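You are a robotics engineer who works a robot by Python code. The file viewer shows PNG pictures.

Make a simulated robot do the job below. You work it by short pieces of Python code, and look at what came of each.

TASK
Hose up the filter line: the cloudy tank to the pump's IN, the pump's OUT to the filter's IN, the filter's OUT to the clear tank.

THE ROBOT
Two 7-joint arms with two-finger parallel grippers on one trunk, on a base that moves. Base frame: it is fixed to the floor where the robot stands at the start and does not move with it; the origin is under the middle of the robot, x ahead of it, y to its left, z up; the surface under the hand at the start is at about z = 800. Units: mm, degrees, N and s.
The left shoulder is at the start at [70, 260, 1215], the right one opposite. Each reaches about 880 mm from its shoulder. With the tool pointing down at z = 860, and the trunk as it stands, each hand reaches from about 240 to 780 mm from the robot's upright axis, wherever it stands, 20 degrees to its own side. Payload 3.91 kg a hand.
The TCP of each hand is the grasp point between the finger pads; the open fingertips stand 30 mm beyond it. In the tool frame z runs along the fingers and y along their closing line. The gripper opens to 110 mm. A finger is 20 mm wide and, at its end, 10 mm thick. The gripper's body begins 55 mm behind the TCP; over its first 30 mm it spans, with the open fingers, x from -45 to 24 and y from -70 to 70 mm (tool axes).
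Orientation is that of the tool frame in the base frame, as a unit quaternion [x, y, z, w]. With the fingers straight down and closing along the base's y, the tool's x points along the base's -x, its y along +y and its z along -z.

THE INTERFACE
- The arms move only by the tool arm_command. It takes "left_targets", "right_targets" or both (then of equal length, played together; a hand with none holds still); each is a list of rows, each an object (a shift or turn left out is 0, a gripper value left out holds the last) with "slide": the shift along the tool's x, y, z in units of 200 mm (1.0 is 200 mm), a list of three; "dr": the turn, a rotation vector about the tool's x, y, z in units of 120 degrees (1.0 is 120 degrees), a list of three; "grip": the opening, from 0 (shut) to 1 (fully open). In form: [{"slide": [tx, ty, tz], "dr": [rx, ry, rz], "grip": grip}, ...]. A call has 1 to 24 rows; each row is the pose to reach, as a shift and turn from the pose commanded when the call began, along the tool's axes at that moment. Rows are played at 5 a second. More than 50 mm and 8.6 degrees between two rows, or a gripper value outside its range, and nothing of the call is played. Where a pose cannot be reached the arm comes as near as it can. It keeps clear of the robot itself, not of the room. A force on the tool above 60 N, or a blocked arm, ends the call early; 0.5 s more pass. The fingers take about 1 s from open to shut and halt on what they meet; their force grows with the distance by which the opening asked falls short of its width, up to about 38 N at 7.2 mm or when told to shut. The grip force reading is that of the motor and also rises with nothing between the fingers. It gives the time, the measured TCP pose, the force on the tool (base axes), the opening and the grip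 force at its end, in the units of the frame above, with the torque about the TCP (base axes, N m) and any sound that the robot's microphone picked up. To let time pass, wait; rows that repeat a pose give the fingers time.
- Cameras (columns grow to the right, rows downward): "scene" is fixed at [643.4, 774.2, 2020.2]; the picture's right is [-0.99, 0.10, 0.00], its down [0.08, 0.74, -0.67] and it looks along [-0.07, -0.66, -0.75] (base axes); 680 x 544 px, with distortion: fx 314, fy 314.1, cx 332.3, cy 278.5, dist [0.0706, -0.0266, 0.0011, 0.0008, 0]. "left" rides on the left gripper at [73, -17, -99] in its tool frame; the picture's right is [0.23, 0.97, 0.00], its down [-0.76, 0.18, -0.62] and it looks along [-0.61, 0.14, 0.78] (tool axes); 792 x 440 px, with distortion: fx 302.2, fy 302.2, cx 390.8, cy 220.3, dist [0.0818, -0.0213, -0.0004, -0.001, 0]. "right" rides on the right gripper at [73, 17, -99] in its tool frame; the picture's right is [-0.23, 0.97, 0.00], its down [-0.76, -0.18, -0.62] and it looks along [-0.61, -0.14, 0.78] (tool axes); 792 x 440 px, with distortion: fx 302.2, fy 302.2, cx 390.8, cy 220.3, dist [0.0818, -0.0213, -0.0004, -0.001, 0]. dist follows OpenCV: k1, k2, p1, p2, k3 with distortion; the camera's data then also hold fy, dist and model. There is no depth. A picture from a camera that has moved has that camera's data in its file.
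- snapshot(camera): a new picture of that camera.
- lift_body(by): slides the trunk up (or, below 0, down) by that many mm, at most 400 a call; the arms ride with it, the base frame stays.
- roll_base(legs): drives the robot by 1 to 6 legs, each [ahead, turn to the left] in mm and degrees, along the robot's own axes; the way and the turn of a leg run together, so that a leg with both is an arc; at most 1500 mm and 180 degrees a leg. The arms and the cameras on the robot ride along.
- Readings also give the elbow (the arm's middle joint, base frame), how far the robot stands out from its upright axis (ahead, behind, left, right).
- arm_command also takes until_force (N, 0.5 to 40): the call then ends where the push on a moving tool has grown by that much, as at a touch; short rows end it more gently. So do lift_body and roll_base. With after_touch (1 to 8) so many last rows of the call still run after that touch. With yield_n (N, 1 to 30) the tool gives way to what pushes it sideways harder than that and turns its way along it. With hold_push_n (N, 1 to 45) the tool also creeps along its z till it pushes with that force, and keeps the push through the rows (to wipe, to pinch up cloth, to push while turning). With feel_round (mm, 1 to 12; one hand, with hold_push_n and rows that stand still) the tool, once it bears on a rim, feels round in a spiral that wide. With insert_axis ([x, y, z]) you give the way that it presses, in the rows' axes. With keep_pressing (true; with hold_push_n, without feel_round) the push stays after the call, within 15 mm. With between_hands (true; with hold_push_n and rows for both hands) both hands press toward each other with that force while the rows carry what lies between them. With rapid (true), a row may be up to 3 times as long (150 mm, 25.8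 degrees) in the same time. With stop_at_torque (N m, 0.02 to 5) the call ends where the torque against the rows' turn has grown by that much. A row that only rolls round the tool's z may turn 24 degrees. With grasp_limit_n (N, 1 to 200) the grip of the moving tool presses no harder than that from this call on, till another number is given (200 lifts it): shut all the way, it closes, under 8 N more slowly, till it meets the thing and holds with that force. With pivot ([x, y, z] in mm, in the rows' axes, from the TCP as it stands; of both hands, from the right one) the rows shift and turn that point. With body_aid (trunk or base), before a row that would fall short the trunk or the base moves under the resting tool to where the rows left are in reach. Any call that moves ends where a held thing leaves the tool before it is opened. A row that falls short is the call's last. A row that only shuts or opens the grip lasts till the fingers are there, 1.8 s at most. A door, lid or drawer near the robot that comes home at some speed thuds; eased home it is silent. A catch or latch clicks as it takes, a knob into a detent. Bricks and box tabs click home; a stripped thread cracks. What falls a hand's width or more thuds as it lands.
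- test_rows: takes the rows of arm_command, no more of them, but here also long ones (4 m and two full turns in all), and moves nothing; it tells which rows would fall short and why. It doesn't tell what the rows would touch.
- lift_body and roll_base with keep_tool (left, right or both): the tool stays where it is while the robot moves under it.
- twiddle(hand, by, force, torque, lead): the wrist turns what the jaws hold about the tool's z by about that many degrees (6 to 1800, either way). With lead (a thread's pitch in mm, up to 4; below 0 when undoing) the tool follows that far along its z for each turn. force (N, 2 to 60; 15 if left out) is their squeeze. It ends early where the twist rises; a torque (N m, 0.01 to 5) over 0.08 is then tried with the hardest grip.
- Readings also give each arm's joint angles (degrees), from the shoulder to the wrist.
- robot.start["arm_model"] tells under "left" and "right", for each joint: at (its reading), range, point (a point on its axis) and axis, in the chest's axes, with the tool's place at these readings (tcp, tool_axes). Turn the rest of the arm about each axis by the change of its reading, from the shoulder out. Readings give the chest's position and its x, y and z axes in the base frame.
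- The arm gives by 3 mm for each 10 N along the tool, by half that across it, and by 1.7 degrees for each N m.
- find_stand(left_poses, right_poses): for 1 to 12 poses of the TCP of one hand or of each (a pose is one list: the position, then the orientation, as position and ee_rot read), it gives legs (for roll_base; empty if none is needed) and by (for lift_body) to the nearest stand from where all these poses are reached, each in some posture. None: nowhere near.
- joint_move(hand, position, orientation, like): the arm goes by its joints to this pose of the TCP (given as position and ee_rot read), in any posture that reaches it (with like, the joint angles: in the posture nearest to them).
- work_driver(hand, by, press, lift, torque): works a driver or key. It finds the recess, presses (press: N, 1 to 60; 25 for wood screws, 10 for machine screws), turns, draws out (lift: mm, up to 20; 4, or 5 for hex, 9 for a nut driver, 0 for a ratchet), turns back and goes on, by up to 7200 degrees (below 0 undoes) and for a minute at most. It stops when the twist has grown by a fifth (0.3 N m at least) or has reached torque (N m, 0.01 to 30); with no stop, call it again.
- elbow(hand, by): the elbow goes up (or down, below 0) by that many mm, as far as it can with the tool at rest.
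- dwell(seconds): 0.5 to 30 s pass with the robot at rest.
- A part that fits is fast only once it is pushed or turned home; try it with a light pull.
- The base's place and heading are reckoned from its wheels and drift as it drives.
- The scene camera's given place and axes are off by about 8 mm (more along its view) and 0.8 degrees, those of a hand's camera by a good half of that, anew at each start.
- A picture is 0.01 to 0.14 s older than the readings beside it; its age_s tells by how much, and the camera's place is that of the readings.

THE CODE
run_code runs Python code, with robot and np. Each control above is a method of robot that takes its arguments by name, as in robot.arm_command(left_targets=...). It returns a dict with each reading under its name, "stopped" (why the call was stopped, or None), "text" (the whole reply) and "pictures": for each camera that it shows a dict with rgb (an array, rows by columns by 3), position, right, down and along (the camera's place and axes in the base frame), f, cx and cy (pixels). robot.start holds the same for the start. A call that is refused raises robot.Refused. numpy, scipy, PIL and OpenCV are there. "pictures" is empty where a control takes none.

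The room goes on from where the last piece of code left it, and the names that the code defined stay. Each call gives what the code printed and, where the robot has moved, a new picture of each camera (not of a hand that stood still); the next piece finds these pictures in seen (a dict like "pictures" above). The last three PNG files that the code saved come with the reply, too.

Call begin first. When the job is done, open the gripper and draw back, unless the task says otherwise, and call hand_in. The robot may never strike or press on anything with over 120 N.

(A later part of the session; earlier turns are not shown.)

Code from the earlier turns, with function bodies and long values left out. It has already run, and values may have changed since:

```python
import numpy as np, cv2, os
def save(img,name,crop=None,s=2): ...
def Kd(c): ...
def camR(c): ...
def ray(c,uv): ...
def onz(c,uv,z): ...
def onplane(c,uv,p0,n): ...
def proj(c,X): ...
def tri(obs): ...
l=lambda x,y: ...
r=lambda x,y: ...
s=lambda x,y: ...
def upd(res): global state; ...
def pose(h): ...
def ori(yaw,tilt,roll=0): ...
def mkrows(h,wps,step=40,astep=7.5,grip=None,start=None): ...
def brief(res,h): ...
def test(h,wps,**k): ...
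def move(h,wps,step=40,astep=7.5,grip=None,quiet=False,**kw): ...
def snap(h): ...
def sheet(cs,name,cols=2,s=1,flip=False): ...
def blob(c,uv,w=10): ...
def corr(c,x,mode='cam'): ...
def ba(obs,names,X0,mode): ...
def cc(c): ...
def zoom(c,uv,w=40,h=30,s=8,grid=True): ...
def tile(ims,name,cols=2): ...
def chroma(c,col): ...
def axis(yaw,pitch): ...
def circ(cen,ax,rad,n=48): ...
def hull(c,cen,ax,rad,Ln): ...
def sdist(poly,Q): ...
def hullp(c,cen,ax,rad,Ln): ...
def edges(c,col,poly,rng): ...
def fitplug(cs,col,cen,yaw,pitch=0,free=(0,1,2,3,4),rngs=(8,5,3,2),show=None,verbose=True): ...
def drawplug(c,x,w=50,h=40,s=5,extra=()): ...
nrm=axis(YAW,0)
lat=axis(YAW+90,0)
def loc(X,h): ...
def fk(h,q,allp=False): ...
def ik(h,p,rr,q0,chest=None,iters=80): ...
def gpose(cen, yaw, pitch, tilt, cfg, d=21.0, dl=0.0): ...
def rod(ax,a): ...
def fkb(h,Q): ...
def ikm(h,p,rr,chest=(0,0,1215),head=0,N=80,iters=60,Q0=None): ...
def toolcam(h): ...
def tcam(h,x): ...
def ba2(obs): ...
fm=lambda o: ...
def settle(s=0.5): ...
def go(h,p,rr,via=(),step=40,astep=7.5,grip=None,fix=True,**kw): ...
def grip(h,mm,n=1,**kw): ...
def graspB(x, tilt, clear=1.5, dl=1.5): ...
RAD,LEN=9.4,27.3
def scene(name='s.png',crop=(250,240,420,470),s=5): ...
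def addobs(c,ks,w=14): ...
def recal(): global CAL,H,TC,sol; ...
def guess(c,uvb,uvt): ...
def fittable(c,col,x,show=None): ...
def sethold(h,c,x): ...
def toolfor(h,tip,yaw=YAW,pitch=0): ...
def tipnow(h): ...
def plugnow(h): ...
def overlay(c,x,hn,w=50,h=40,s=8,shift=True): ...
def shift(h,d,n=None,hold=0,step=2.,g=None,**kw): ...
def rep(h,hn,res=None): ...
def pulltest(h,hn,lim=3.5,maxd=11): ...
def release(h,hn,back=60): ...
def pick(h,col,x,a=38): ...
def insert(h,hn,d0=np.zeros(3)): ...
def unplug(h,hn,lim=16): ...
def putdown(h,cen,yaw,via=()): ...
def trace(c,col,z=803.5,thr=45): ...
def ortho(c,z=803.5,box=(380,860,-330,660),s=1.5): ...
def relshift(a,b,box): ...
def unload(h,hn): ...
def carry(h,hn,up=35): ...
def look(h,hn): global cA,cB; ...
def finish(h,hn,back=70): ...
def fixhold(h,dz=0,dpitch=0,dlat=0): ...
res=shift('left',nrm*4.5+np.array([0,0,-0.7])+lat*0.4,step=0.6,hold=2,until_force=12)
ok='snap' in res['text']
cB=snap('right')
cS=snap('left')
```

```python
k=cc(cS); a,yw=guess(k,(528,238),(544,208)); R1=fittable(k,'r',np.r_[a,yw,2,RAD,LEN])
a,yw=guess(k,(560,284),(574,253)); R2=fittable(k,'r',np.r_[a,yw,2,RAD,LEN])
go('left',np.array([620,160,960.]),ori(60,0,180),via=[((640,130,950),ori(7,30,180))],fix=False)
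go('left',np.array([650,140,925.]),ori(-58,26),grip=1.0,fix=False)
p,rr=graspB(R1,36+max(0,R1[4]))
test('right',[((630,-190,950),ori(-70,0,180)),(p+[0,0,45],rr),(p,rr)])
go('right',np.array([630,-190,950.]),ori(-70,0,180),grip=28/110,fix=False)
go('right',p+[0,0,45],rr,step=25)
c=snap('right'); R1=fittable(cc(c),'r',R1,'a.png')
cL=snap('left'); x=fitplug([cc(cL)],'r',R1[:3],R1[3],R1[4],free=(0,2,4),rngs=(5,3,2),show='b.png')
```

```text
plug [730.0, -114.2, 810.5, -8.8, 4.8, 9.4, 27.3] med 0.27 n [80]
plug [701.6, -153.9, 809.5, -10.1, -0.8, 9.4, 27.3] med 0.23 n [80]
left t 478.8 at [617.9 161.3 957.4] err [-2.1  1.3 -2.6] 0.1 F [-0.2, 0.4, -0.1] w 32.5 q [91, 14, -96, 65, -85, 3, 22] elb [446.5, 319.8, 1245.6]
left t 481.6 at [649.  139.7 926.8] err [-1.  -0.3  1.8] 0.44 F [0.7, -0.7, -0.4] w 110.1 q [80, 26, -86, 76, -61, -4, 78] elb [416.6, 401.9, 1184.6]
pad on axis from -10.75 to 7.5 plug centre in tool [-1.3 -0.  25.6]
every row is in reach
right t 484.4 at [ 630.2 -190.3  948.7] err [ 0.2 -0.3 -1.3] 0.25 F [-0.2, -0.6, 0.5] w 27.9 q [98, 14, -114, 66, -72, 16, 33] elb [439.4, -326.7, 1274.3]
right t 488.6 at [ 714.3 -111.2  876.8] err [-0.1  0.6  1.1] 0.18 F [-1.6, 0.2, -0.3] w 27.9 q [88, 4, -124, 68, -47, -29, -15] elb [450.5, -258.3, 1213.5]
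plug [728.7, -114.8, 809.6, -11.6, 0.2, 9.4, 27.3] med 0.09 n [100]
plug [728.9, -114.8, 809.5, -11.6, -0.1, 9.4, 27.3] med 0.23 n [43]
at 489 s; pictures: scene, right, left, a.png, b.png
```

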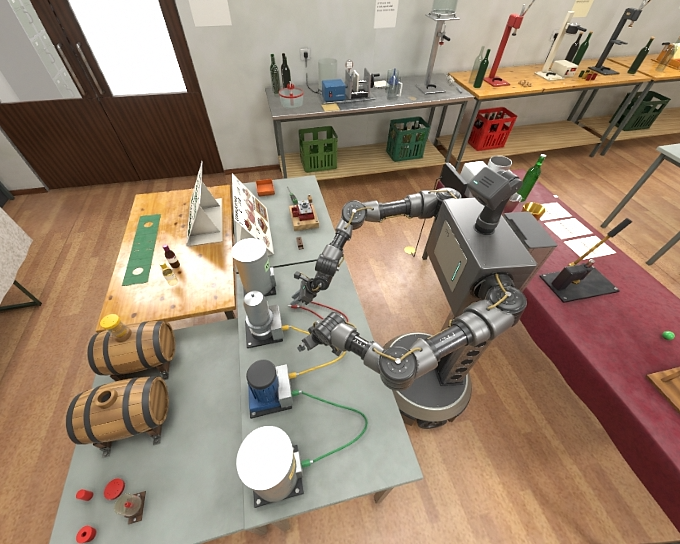

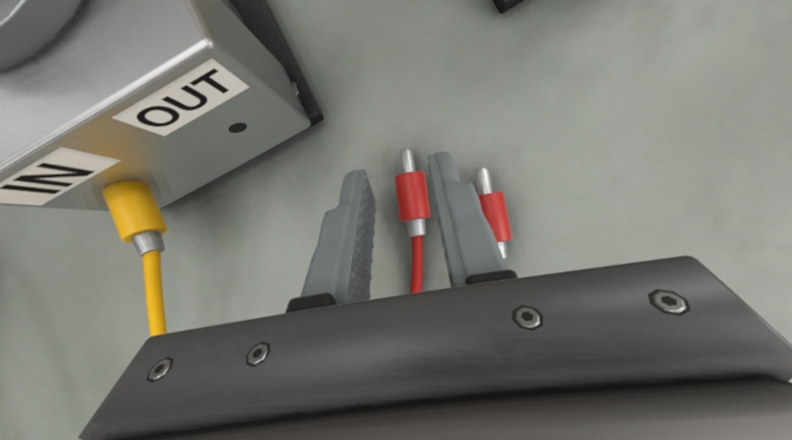

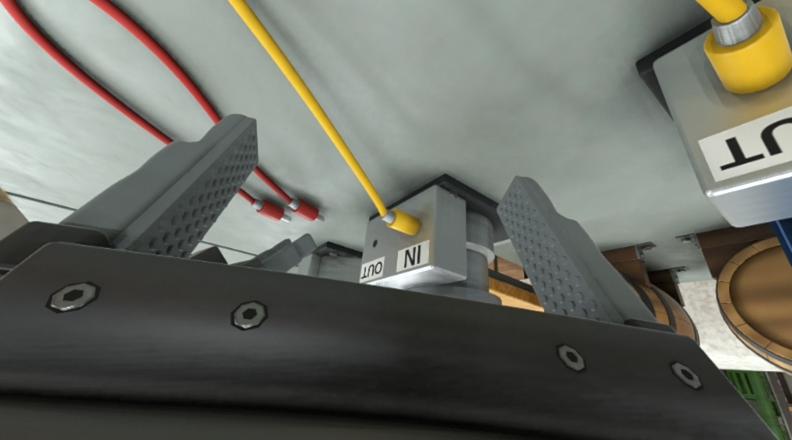

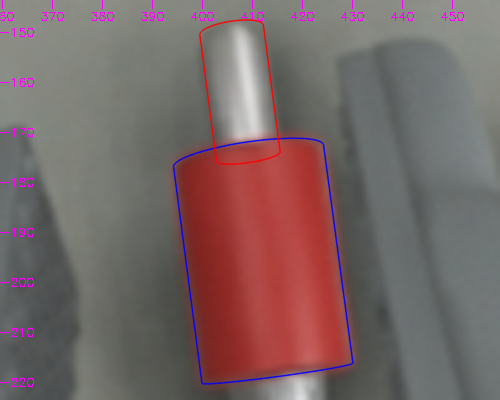

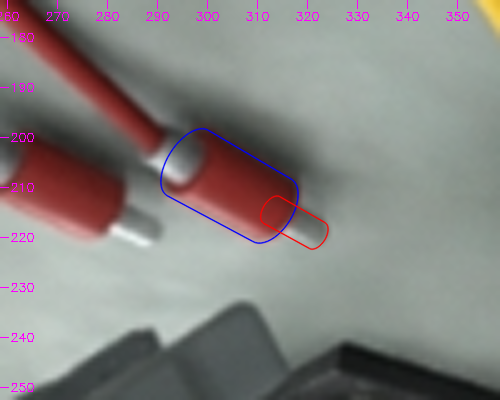

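```python
R1=pick('right','r',R1,a=36)
if R1[4]<0: fixhold('right',809.4-R1[2],-R1[4])
carry('right','fout'); look('right','fout')
```

```text
pad on axis from -10.75 to 6.5 plug centre in tool [-1.1  0.  26.1]
right t 489.9 at [ 714.1 -112.   844.7] err [-0.4 -0.1 -0.6] 0.49 F [0.3, 0.7, 0.2] w 27.9 q [84, 2, -123, 60, -48, -24, -17] elb [448.3, -242.9, 1186.6]
right t 491.7 at [ 714.  -111.1  831.1] err [-0.5  0.8 -0.2] 0.53 F [0.1, 0.0, 0.0] w 27.9 q [83, 1, -123, 57, -47, -23, -18] elb [443.9, -240.2, 1176.6]
plug [729.4, -113.7, 809.8, -11.7, 2.0, 9.4, 27.3] med 0.23 n [133]
in tool [ 0.2 -0.6 26.5]
right t 492.7 pos [714.2, -111.1, 830.8] F [-0.5, 0.1, -0.4] T [0.0, 0.02, 0.02] w 17.3 gf 37.8 stop None
    ["right joints allow a turn about the tool's z of: [360.0, -170.0]"]
right t 493.2 pos [714.2, -111.1, 830.8] F [-0.1, -0.5, 0.3] T [0.01, -0.03, -0.01] w 17.3 gf 37.7 stop None
held [ 0.2  0.  26.5] tilt 33.850742462874265
every row is in reach
right t 495.9 at [711.1 -54.4 873. ] err [ 1.2 -1.8  0. ] 0.23 F [0.0, -0.2, -0.3] w 17.3 q [88, 1, -123, 63, -41, -16, -32] elb [448.5, -241.3, 1212.1]
right t 499.0 at [736.1 -51.1 874. ] err [-0.6 -1.9  1. ] 0.23 F [0.3, 0.5, -0.1] w 17.3 q [87, -2, -124, 52, -40, -11, -36] elb [444.9, -219.9, 1201.8]
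t 499.0 tip rel [-8.7 -1.7  1.1] F(n,l,z) [ 0.4  0.5 -0.1] T [-0.02, 0.01, 0.02] w 17.3 []
right hole pred [380.8 101.7] found [382.6 102.8] area 92
left hole pred [373.7 243.6] found [374.4 243. ] area 24
at 499 s; pictures: scene, right, a.png
```

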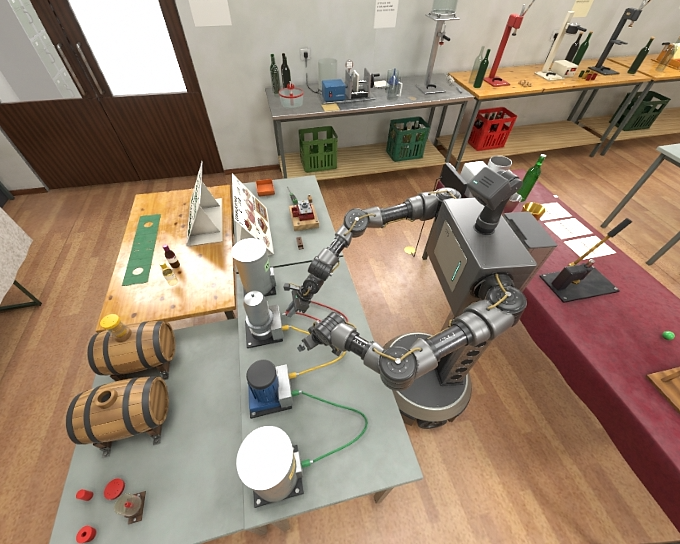

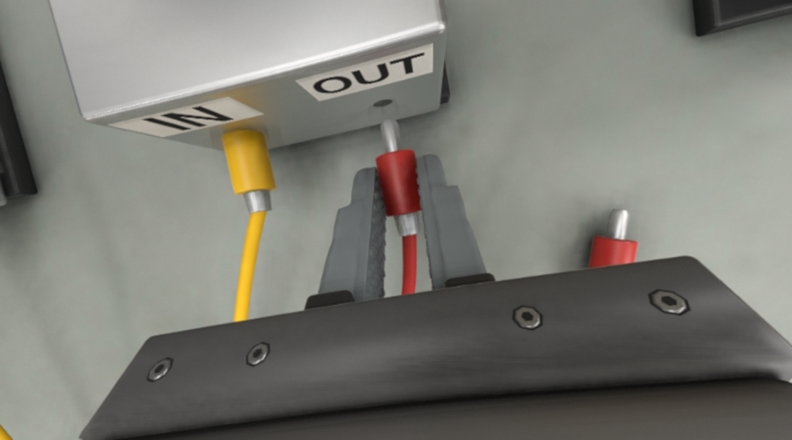

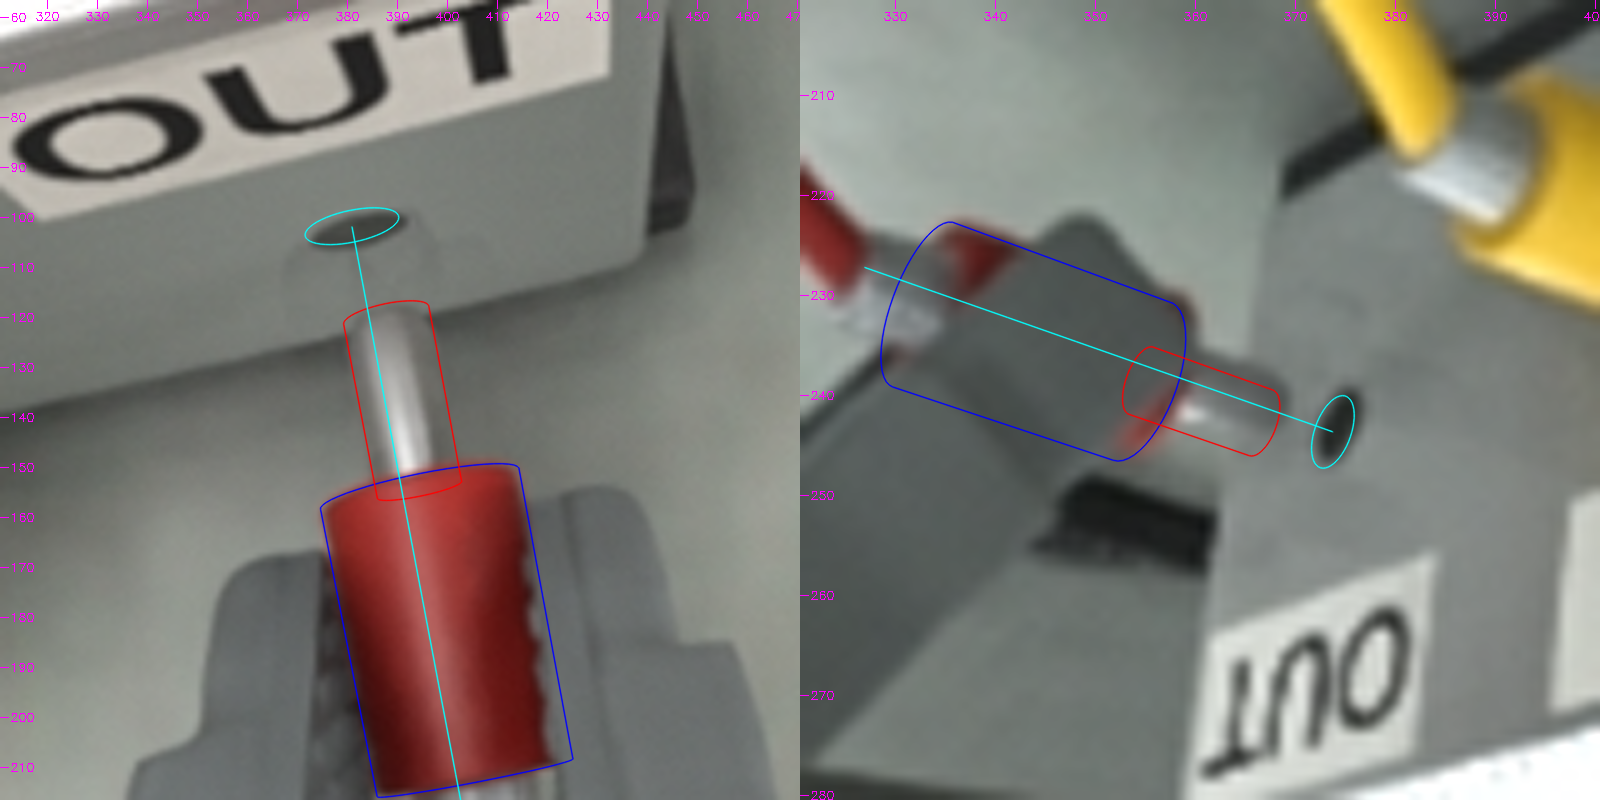

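```python
shift('right',np.array([0,0,-1.0])+nrm*3+lat*0.7,n=2,hold=1); settle(); rep('right','fout')
ok=insert('right','fout'); print(ok); look('right','fout')
if ok: finish('right','fout')
cB=snap('left'); tile([zoom(cB,(375,235),50,35,10)[0]],'b.png',1)
```

```text
t 500.6 tip rel [-4.   0.  -1.4] F(n,l,z) [ 0.4 -0.2 -0.9] T [0.0, -0.02, 0.02] w 17.3 []
t 503.5 tip rel [ 4.4 -0.7 -0.9] F(n,l,z) [-0.3 -1.   3.3] T [0.0, -0.11, 0.0] w 17.3 ["stopped in row 12 (right hand): the force on the tool changed by as much as was asked; the commanded pose now lies on the row's line, as far along as the tool got"]
t 504.0 tip rel [ 4.4 -0.8 -1. ] F(n,l,z) [ 0.4 -1.1  2.7] T [-0.05, -0.15, 0.0] w 17.3 []
not in
False
right hole pred [387.  128.8] found [390.4 130.1] area 131
left hole pred [373.9 243.5] found [366.4 238.7] area 173
at 504 s; pictures: scene, right, a.png, b.png
```

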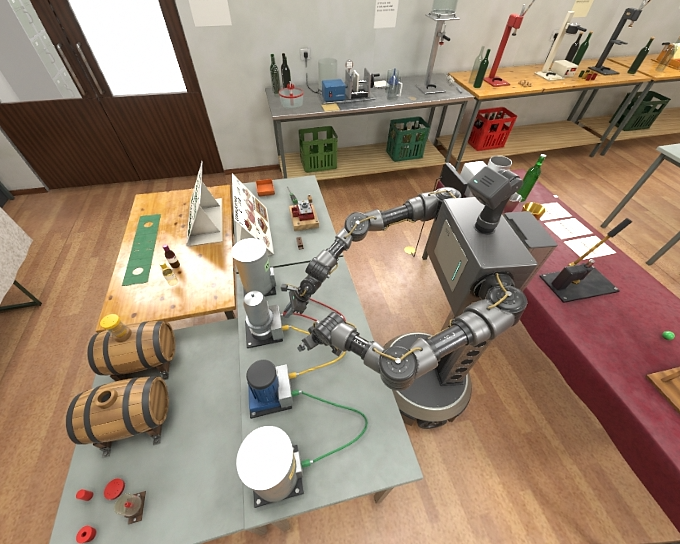

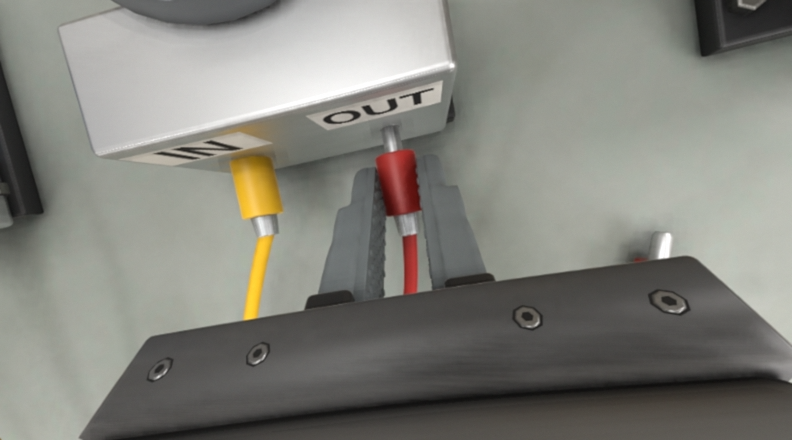

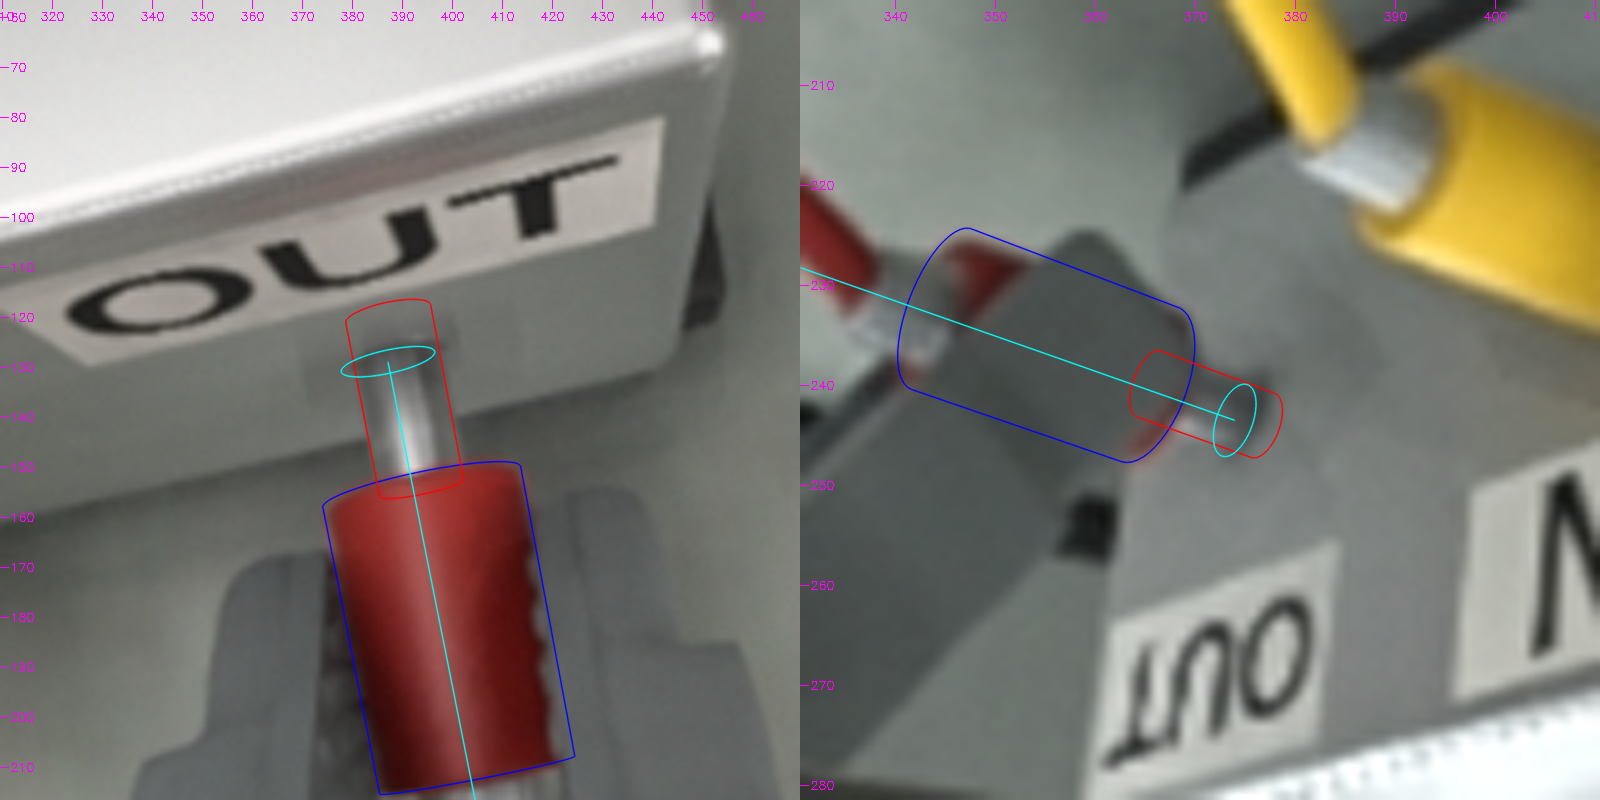

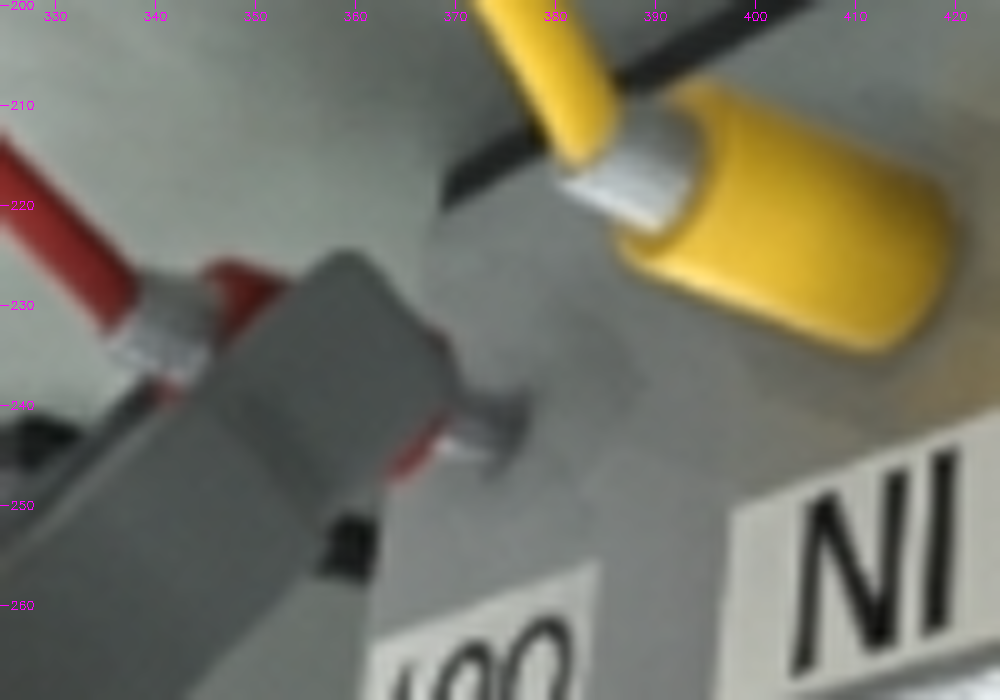

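```python
res=shift('right',np.array([0,0,0.9])-lat*0.2,n=1,hold=2); rep('right','fout',res)
res=shift('right',nrm*17.5,step=0.75,until_force=18); rep('right','fout',res); ok='snap' in res['text']
settle(); rep('right','fout'); look('right','fout')
```

```text
t 504.6 tip rel [ 4.1 -0.9 -0.9] F(n,l,z) [-0.5  1.5  1.3] T [0.03, -0.07, 0.04] w 17.3 []
t 510.1 tip rel [15.4 -0.6 -0.2] F(n,l,z) [-1.6 -1.7  1.2] T [0.02, -0.11, -0.04] w 17.3 ["stopped in row 24 (right hand): the force on the tool changed by as much as was asked; the commanded pose now lies on the row's line, as far along as the tool got"]
t 510.6 tip rel [15.4 -0.4 -0.2] F(n,l,z) [-1.1  0.3 -0.5] T [0.0, -0.04, 0.05] w 17.3 []
right hole pred [392.2 152.2] found [392.2 157. ] area 251
left hole pred [374. 244.] found [367.7 242.1] area 262
at 511 s; pictures: scene, right, a.png
```

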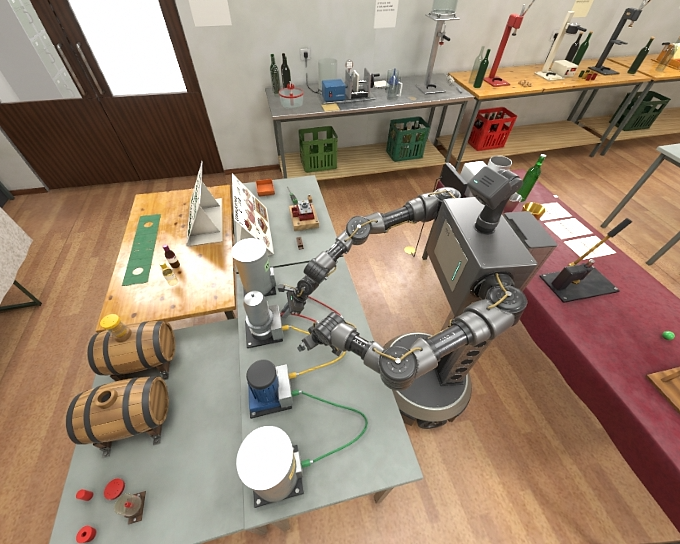

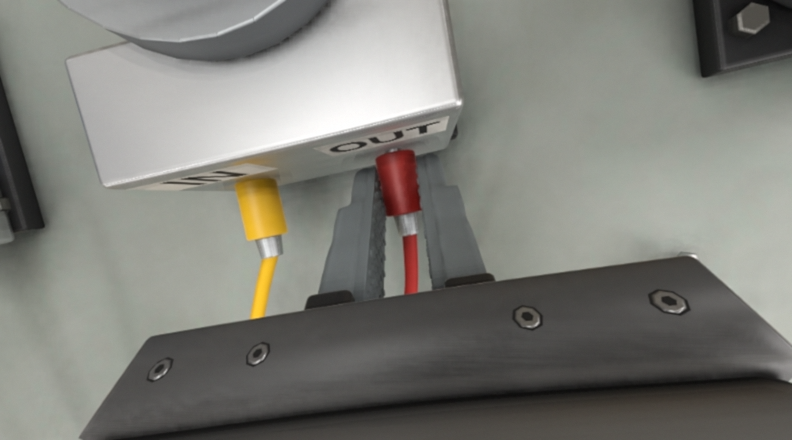

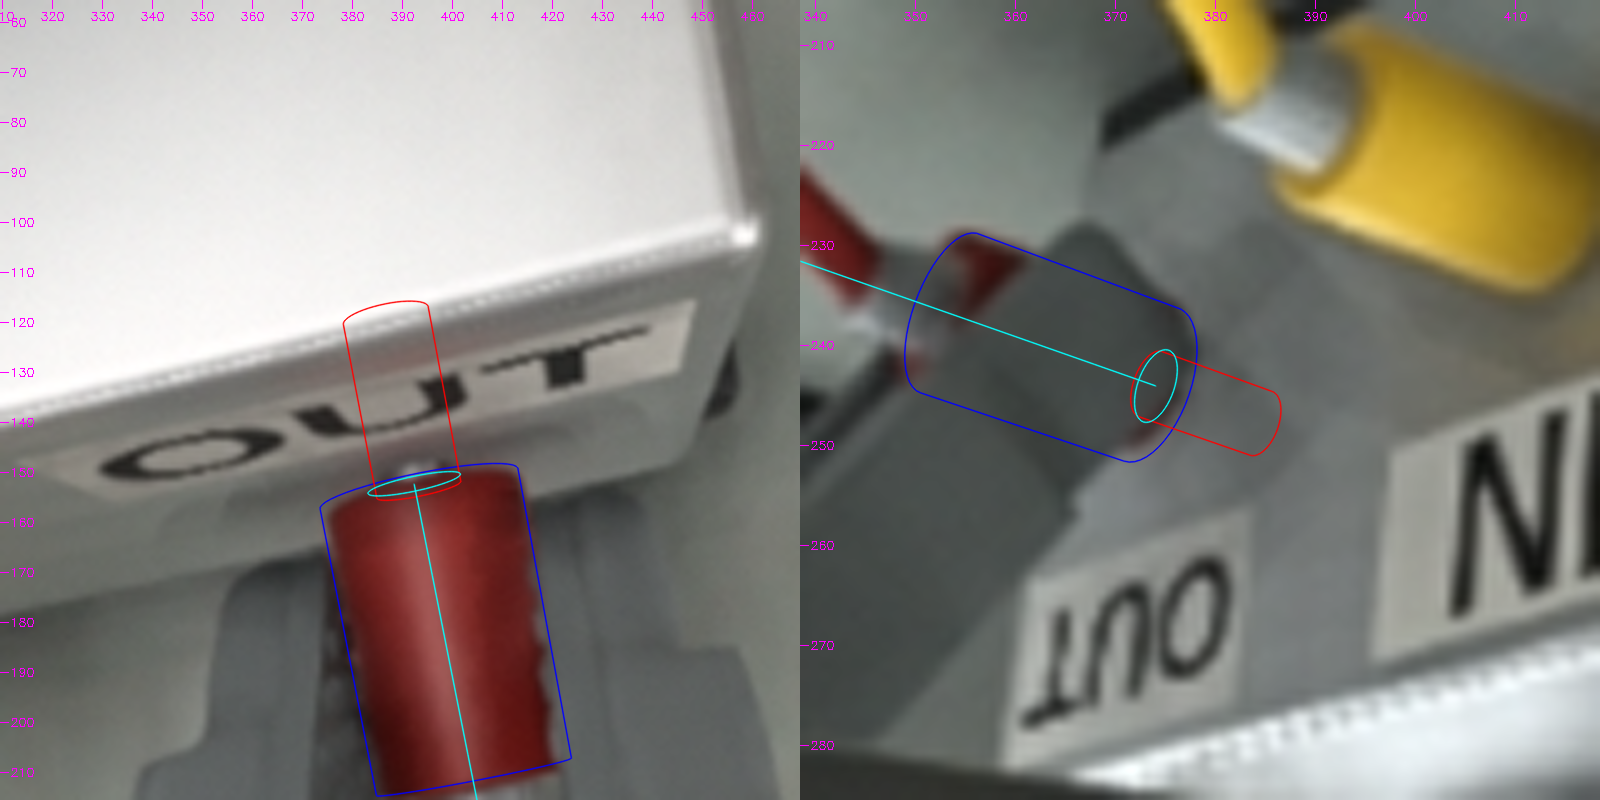

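```python
res=shift('right',nrm*8,step=0.6,hold=2,until_force=24); rep('right','fout',res); ok='snap' in res['text']
settle(); rep('right','fout'); look('right','fout'); print(ok)
if ok: finish('right','fout')
cB=snap('left'); tile([zoom(cB,(375,235),50,35,10)[0]],'b.png',1)
```

```text
t 513.9 tip rel [16.9 -0.9 -0.4] F(n,l,z) [-18.5  -1.4   2.7] T [-0.06, 0.13, -0.01] w 17.3 ['heard: snap']
t 514.4 tip rel [16.9 -0.9 -0.4] F(n,l,z) [-17.9  -2.5   2.5] T [-0.02, 0.11, -0.03] w 17.3 []
right hole pred [393.8 154.9] found [395.  158.5] area 293
left hole pred [376.3 242.9] found [376.5 238.7] area 72
True
t 515.3 tip rel [16.9 -0.7 -0.4] F(n,l,z) [-11.   -0.9   0.6] T [-0.04, 0.07, 0.0] w 17.3 []
t 516.2 tip rel [16.9 -0.8 -0.5] F(n,l,z) [-5.2  0.9  0.4] T [0.0, 0.04, -0.02] w 17.3 []
t 517.1 tip rel [16.9 -0.9 -0.4] F(n,l,z) [-2.9 -0.1  0.5] T [-0.03, -0.03, 0.03] w 17.3 []
t 518.0 tip rel [16.9 -1.  -0.4] F(n,l,z) [-1.4  0.4  1. ] T [0.0, -0.01, 0.0] w 17.3 []
t 518.9 tip rel [16.9 -0.8 -0.4] F(n,l,z) [ 2.5 -0.5  0.8] T [-0.03, -0.09, -0.03] w 17.3 []
t 519.8 tip rel [16.4  0.2  0. ] F(n,l,z) [5.2 0.5 0.7] T [0.01, -0.16, 0.0] w 17.3 []
depth change -0.5 label shift [-0.5, -1.5]
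t 522.6 tip rel [17.4 -0.1 -0. ] F(n,l,z) [-14.3  -1.6   1.5] T [-0.05, 0.1, -0.05] w 17.3 []
t 523.5 tip rel [17.5 -0.1  0. ] F(n,l,z) [-7.1 -0.2  0.4] T [-0.08, 0.01, -0.07] w 17.3 []
t 524.4 tip rel [17.5 -0.   0. ] F(n,l,z) [-0.3 -0.7  0.4] T [-0.05, -0.08, -0.03] w 17.3 []
t 525.1 tip rel [17.5 -0.   0. ] F(n,l,z) [-1.1 -0.3 -0.5] T [-0.02, 0.0, -0.01] w 17.3 []
right t 525.9 pos [762.1, -45.4, 873.0] F [0.3, 0.1, -0.1] T [0.02, 0.0, -0.01] w 32.1 gf 0.1 stop None
    ["right joints allow a turn about the tool's z of: [350.0, -150.0]"]
right t 529.0 at [725.  -51.3 932.1] err [ 1.6 -0.6  1.2] 0.0 F [-0.4, 0.1, -0.8] w 32.1 q [92, 2, -117, 63, -48, -14, -34] elb [446.9, -245.2, 1242.0]
at 529 s; pictures: scene, right, a.png, b.png
```

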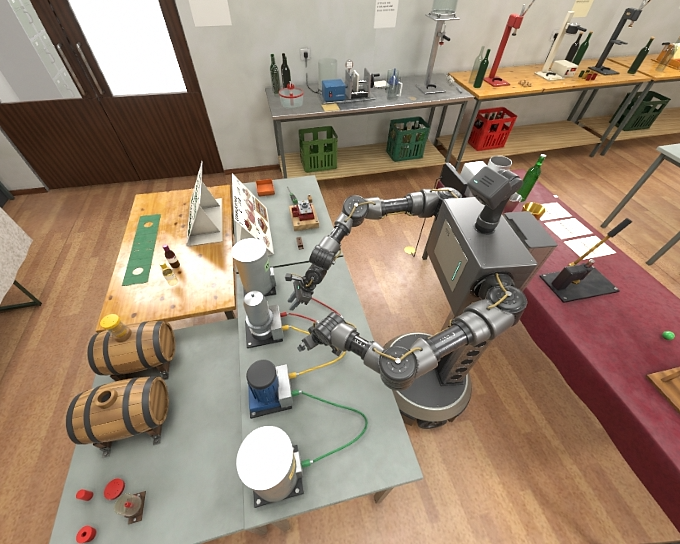

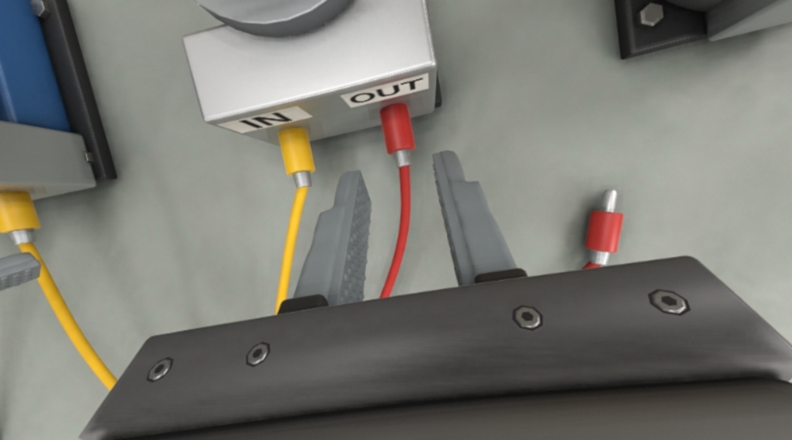

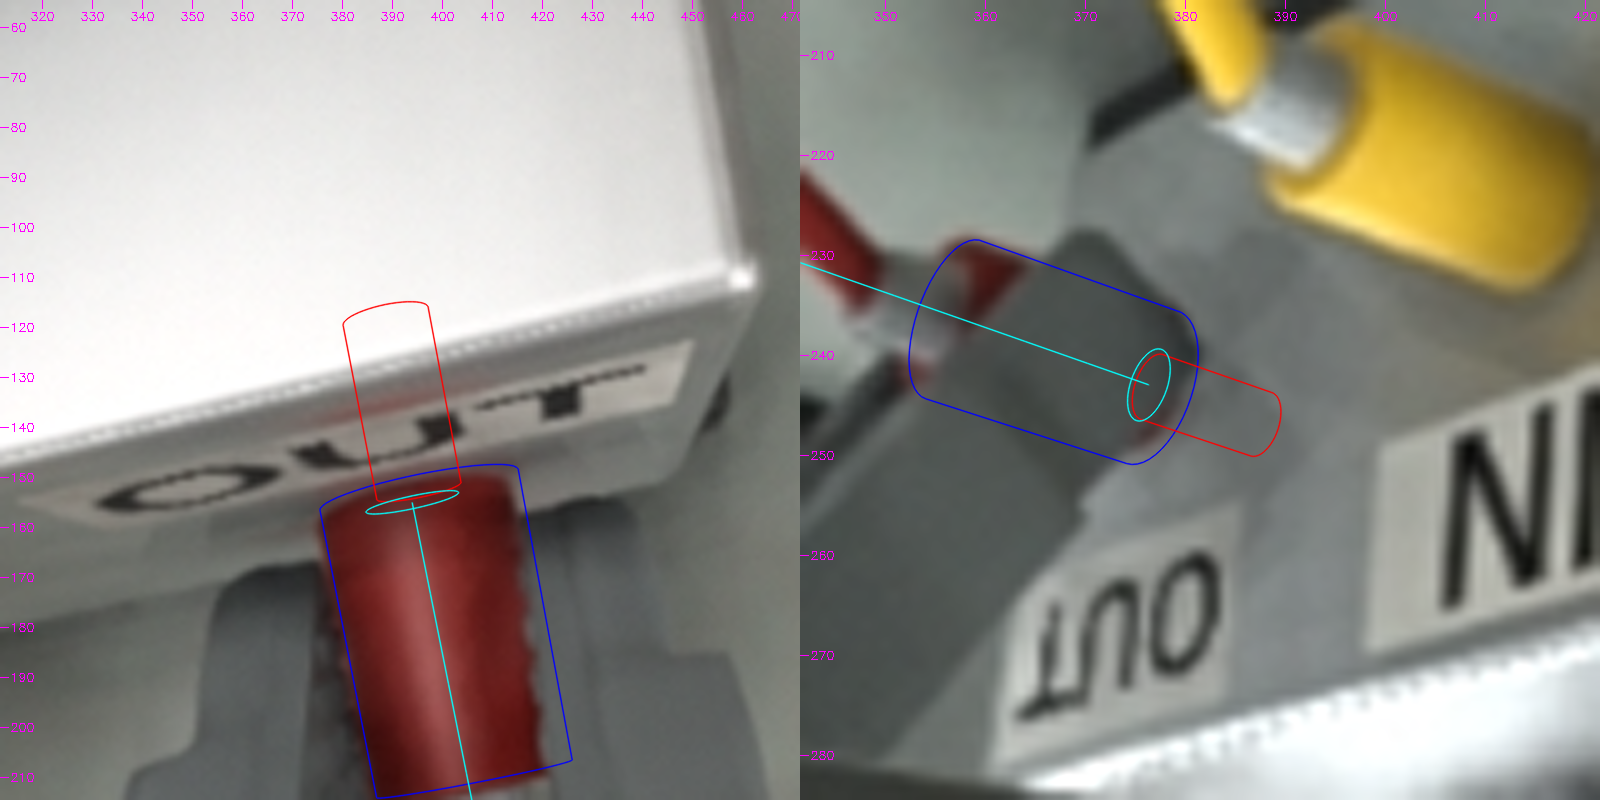

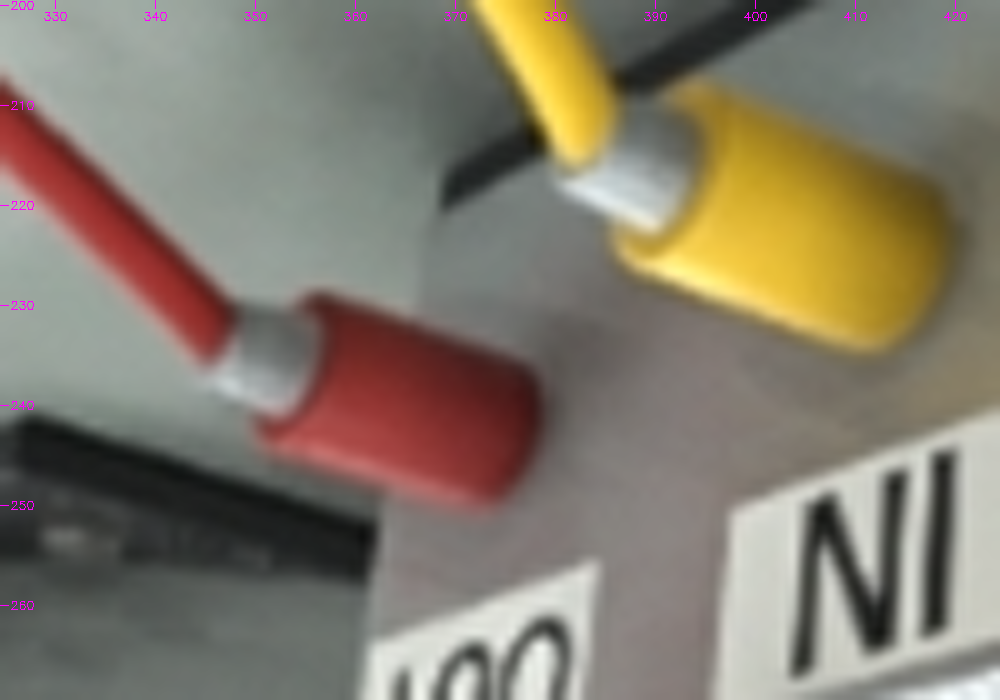

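```python
c=snap('right'); k=cc(c); a,yw=guess(k,(604,232),(612,191)); R2=fittable(k,'r',np.r_[a,yw,2,RAD,LEN])
p,rr=graspB(R2,38+max(0,R2[4]))
go('right',p+[0,0,45],rr,via=[(np.array([700,-120,930.]),None)],grip=34/110,step=25)
c=snap('right'); R2=fittable(cc(c),'r',R2,'a.png')
go('left',np.array([660,20,935.]),ori(-66,32),fix=False,step=25)
cL=snap('left'); x=fitplug([cc(cL)],'r',R2[:3],R2[3],R2[4],free=(0,2,4),rngs=(5,3,2),show='b.png')
```

```text
plug [696.9, -187.2, 809.7, -8.7, 1.3, 9.4, 27.3] med 0.07 n [95]
pad on axis from -9.75 to 6.75 plug centre in tool [-2.3 -0.  25.7]
right t 532.5 at [ 682.7 -184.9  876.2] err [0.1 0.1 0.1] 0.28 F [-0.2, 1.0, 0.5] w 34.2 q [88, 17, -120, 82, -47, -36, -20] elb [438.8, -350.4, 1218.0]
plug [696.6, -186.7, 809.5, -9.5, -0.7, 9.4, 27.3] med 0.21 n [100]
left t 534.4 at [659.   18.7 936.7] err [-1.  -1.3  1.7] 0.4 F [0.0, 0.4, 0.5] w 110.1 q [79, 13, -85, 66, -57, -2, 73] elb [440.0, 316.4, 1177.1]
plug [696.4, -186.7, 809.6, -9.5, 1.0, 9.4, 27.3] med 0.04 n [51]
at 534 s; pictures: scene, right, left, a.png, b.png
```

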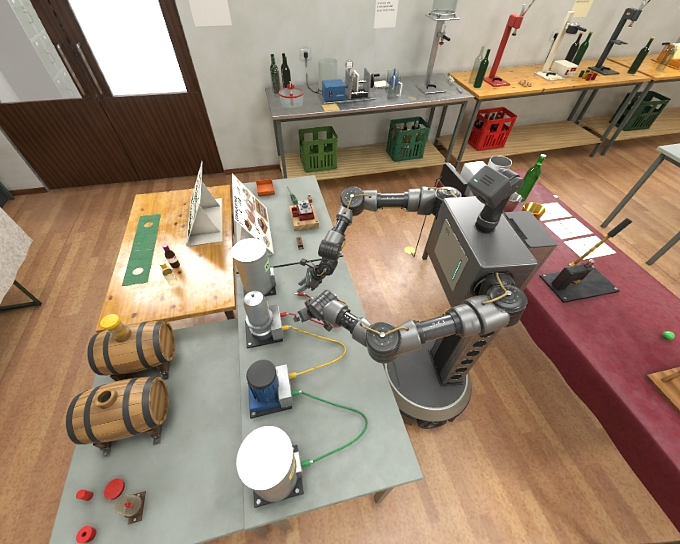

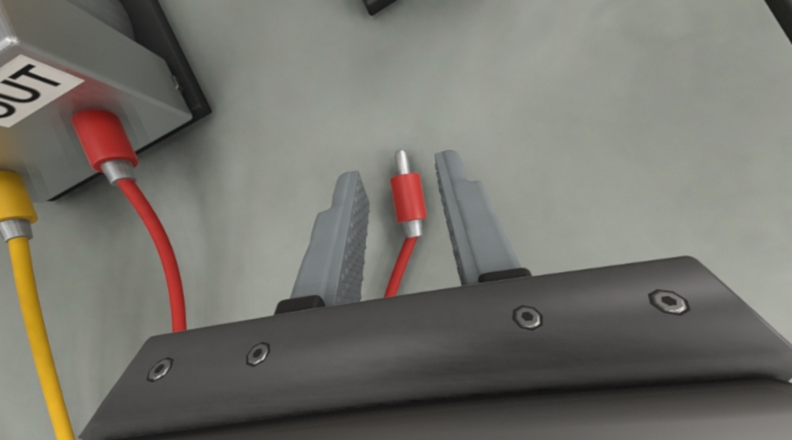

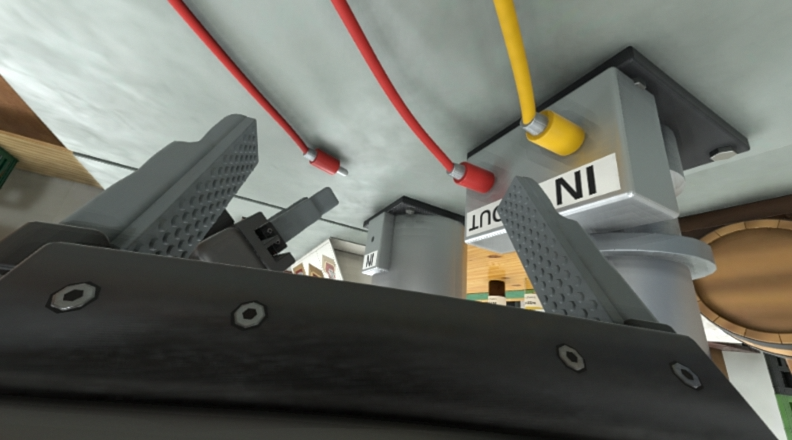

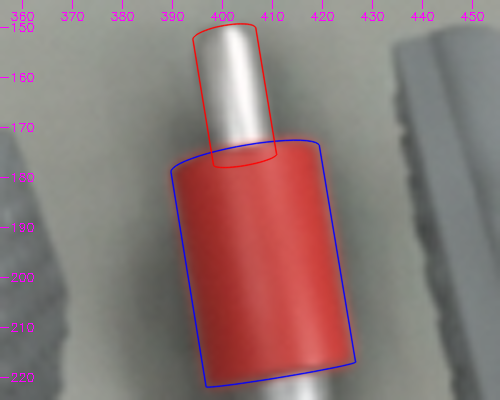

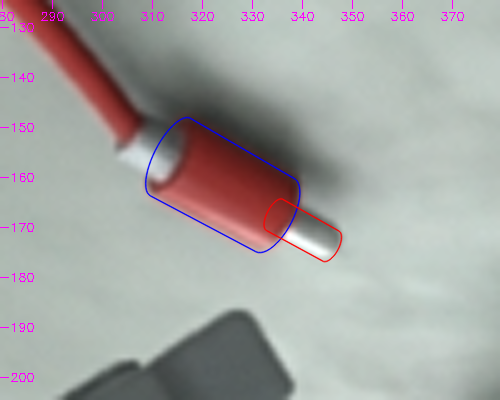

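```python
R2[4]=0
R2=pick('right','r',R2,a=38)
fixhold('right',809.4-R2[2],0.3-R2[4])
carry('right','clr'); cA=snap('right'); cB=snap('left'); x=plugnow('right')
tile([overlay(cA,x,'clr',80,80,5),overlay(cB,x,'clr',25,25,16)],'a.png')
```

```text
pad on axis from -10.5 to 6.25 plug centre in tool [-1.6  0.  26. ]
right t 536.9 at [ 683.2 -184.5  843.6] err [ 1.1 -0.2 -1.4] 0.45 F [0.5, 0.1, 0.1] w 34.2 q [84, 16, -120, 77, -44, -34, -21] elb [438.4, -337.5, 1191.5]
right t 538.8 at [ 684.4 -183.9  830.9] err [ 2.3  0.4 -0.1] 0.42 F [-0.4, 0.1, -0.5] w 34.2 q [83, 15, -121, 75, -43, -34, -22] elb [437.2, -335.7, 1184.3]
plug [696.9, -186.0, 809.9, -9.4, -1.8, 9.4, 27.3] med 0.23 n [133]
in tool [-2.8  0.1 24.4]
right t 539.8 pos [683.2, -184.0, 831.2] F [0.4, -0.3, 0.1] T [0.02, 0.02, -0.04] w 17.7 gf 37.9 stop None
    ["right joints allow a turn about the tool's z of: [360.0, -170.0]"]
right t 540.3 pos [683.2, -184.0, 831.2] F [0.2, 0.6, 0.1] T [-0.02, -0.04, 0.02] w 17.7 gf 38.0 stop None
held [-2.8  0.  24.4] tilt 39.447923259952745
[-3.1 -0.  24.7] 37.38602386260401
every row is in reach
right t 543.7 at [ 741.5 -281.1  871.7] err [-0.3 -1.  -1.3] 0.25 F [-0.2, 0.3, -0.3] w 17.7 q [88, 28, -124, 69, -27, -13, -53] elb [415.4, -414.2, 1208.0]
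right t 545.7 at [ 769.1 -276.2  873.4] err [0.6 0.4 0.4] 0.51 F [0.4, 0.3, 0.1] w 17.7 q [86, 24, -123, 59, -27, -7, -55] elb [425.6, -387.8, 1199.6]
t 545.7 tip rel [-7.6  0.3  0.1] F(n,l,z) [0.4 0.2 0.1] T [-0.03, 0.0, 0.02] w 17.7 []
right hole pred [386.2 111.4] found [387.4 110. ] area 94
left hole pred [372.  239.4] found [372.2 238.7] area 13
at 546 s; pictures: scene, right, a.png
```

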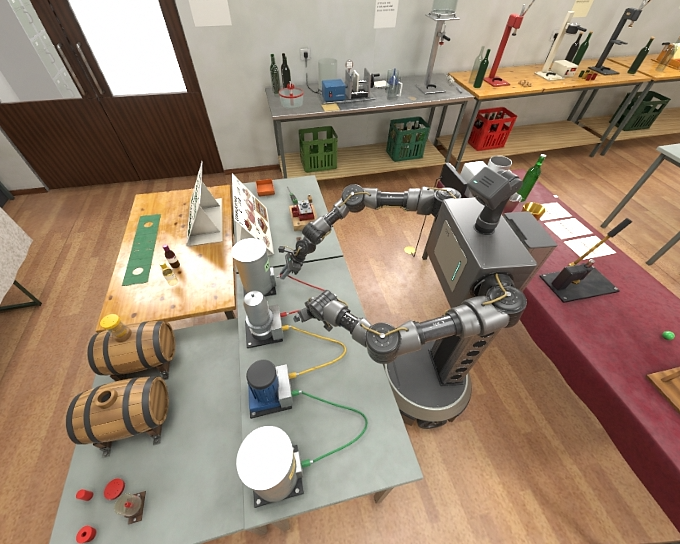

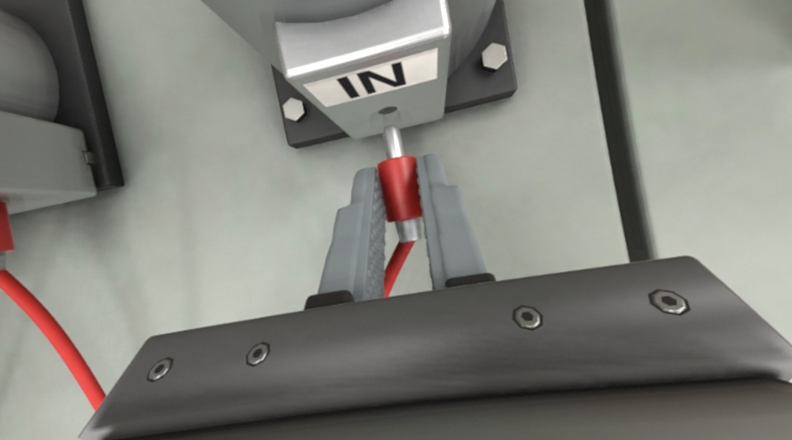

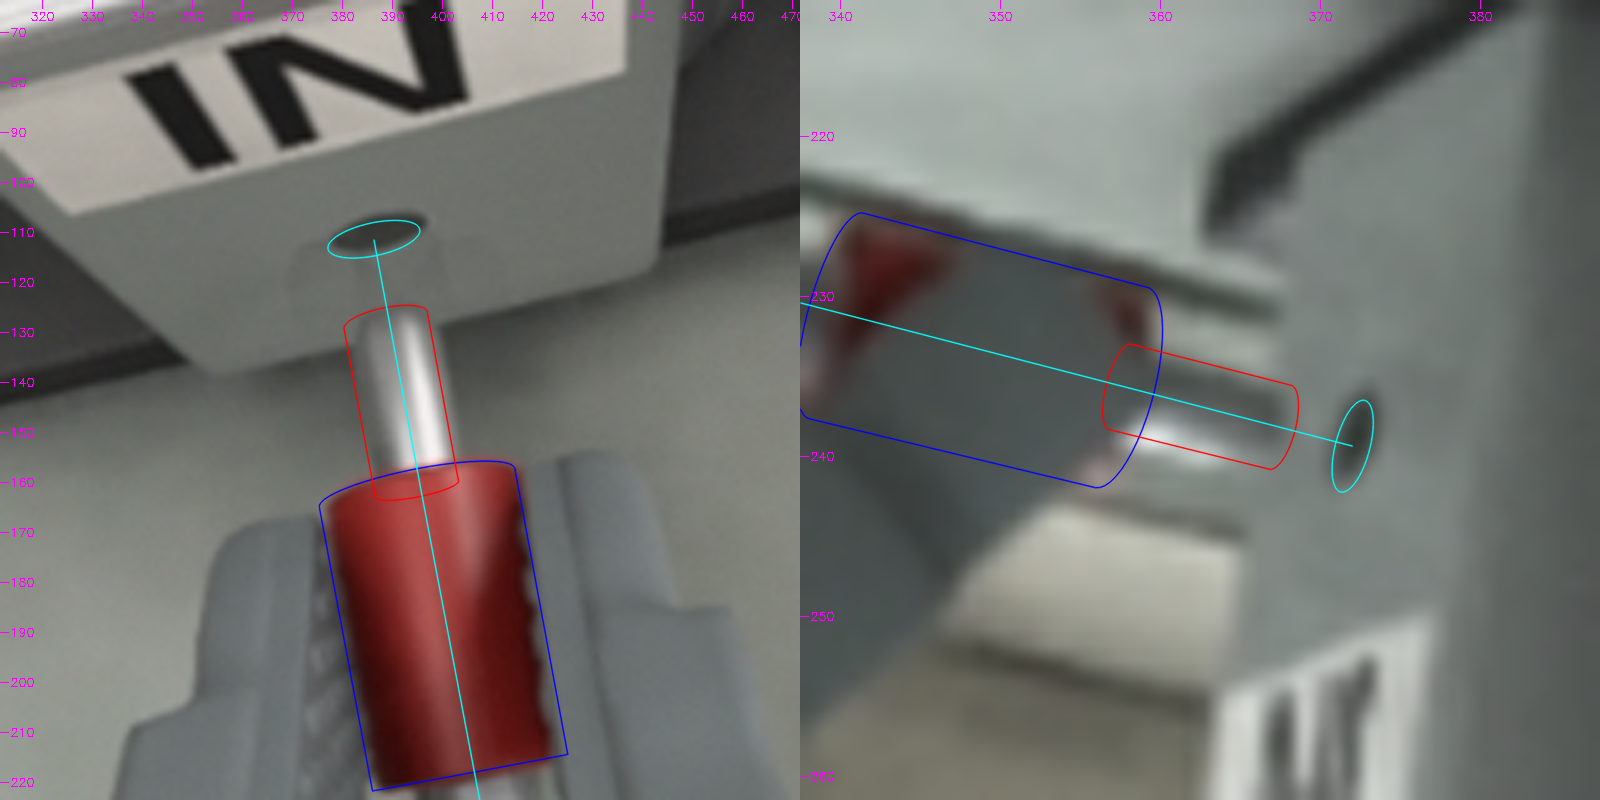

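```python
shift('right',np.array([0,0,-1.2])+nrm*3,n=2,hold=1); settle(); rep('right','clr')
ok=insert('right','clr'); print(ok)
cA=snap('right'); cB=snap('left'); x=plugnow('right')
tile([overlay(cA,x,'clr',80,80,5),overlay(cB,x,'clr',25,25,16)],'a.png')
```

```text
t 547.0 tip rel [-4.8 -0.   0.2] F(n,l,z) [-0.6  0.5  0.4] T [0.03, 0.0, 0.01] w 17.7 []
t 549.6 tip rel [ 4.  -0.4 -1.8] F(n,l,z) [ 0.3  0.6 -0.4] T [-0.01, -0.06, 0.0] w 17.7 ["stopped in row 10 (right hand): the force on the tool changed by as much as was asked; the commanded pose now lies on the row's line, as far along as the tool got"]
t 550.1 tip rel [ 4.  -0.4 -1.8] F(n,l,z) [0.3 0.8 0. ] T [0.02, -0.02, -0.01] w 17.7 []
not in
False
right hole pred [389.1 134.6] found [391.6 136.6] area 150
left hole pred [372.  239.3] found [364.3 235.3] area 94
at 550 s; pictures: scene, right, a.png
```

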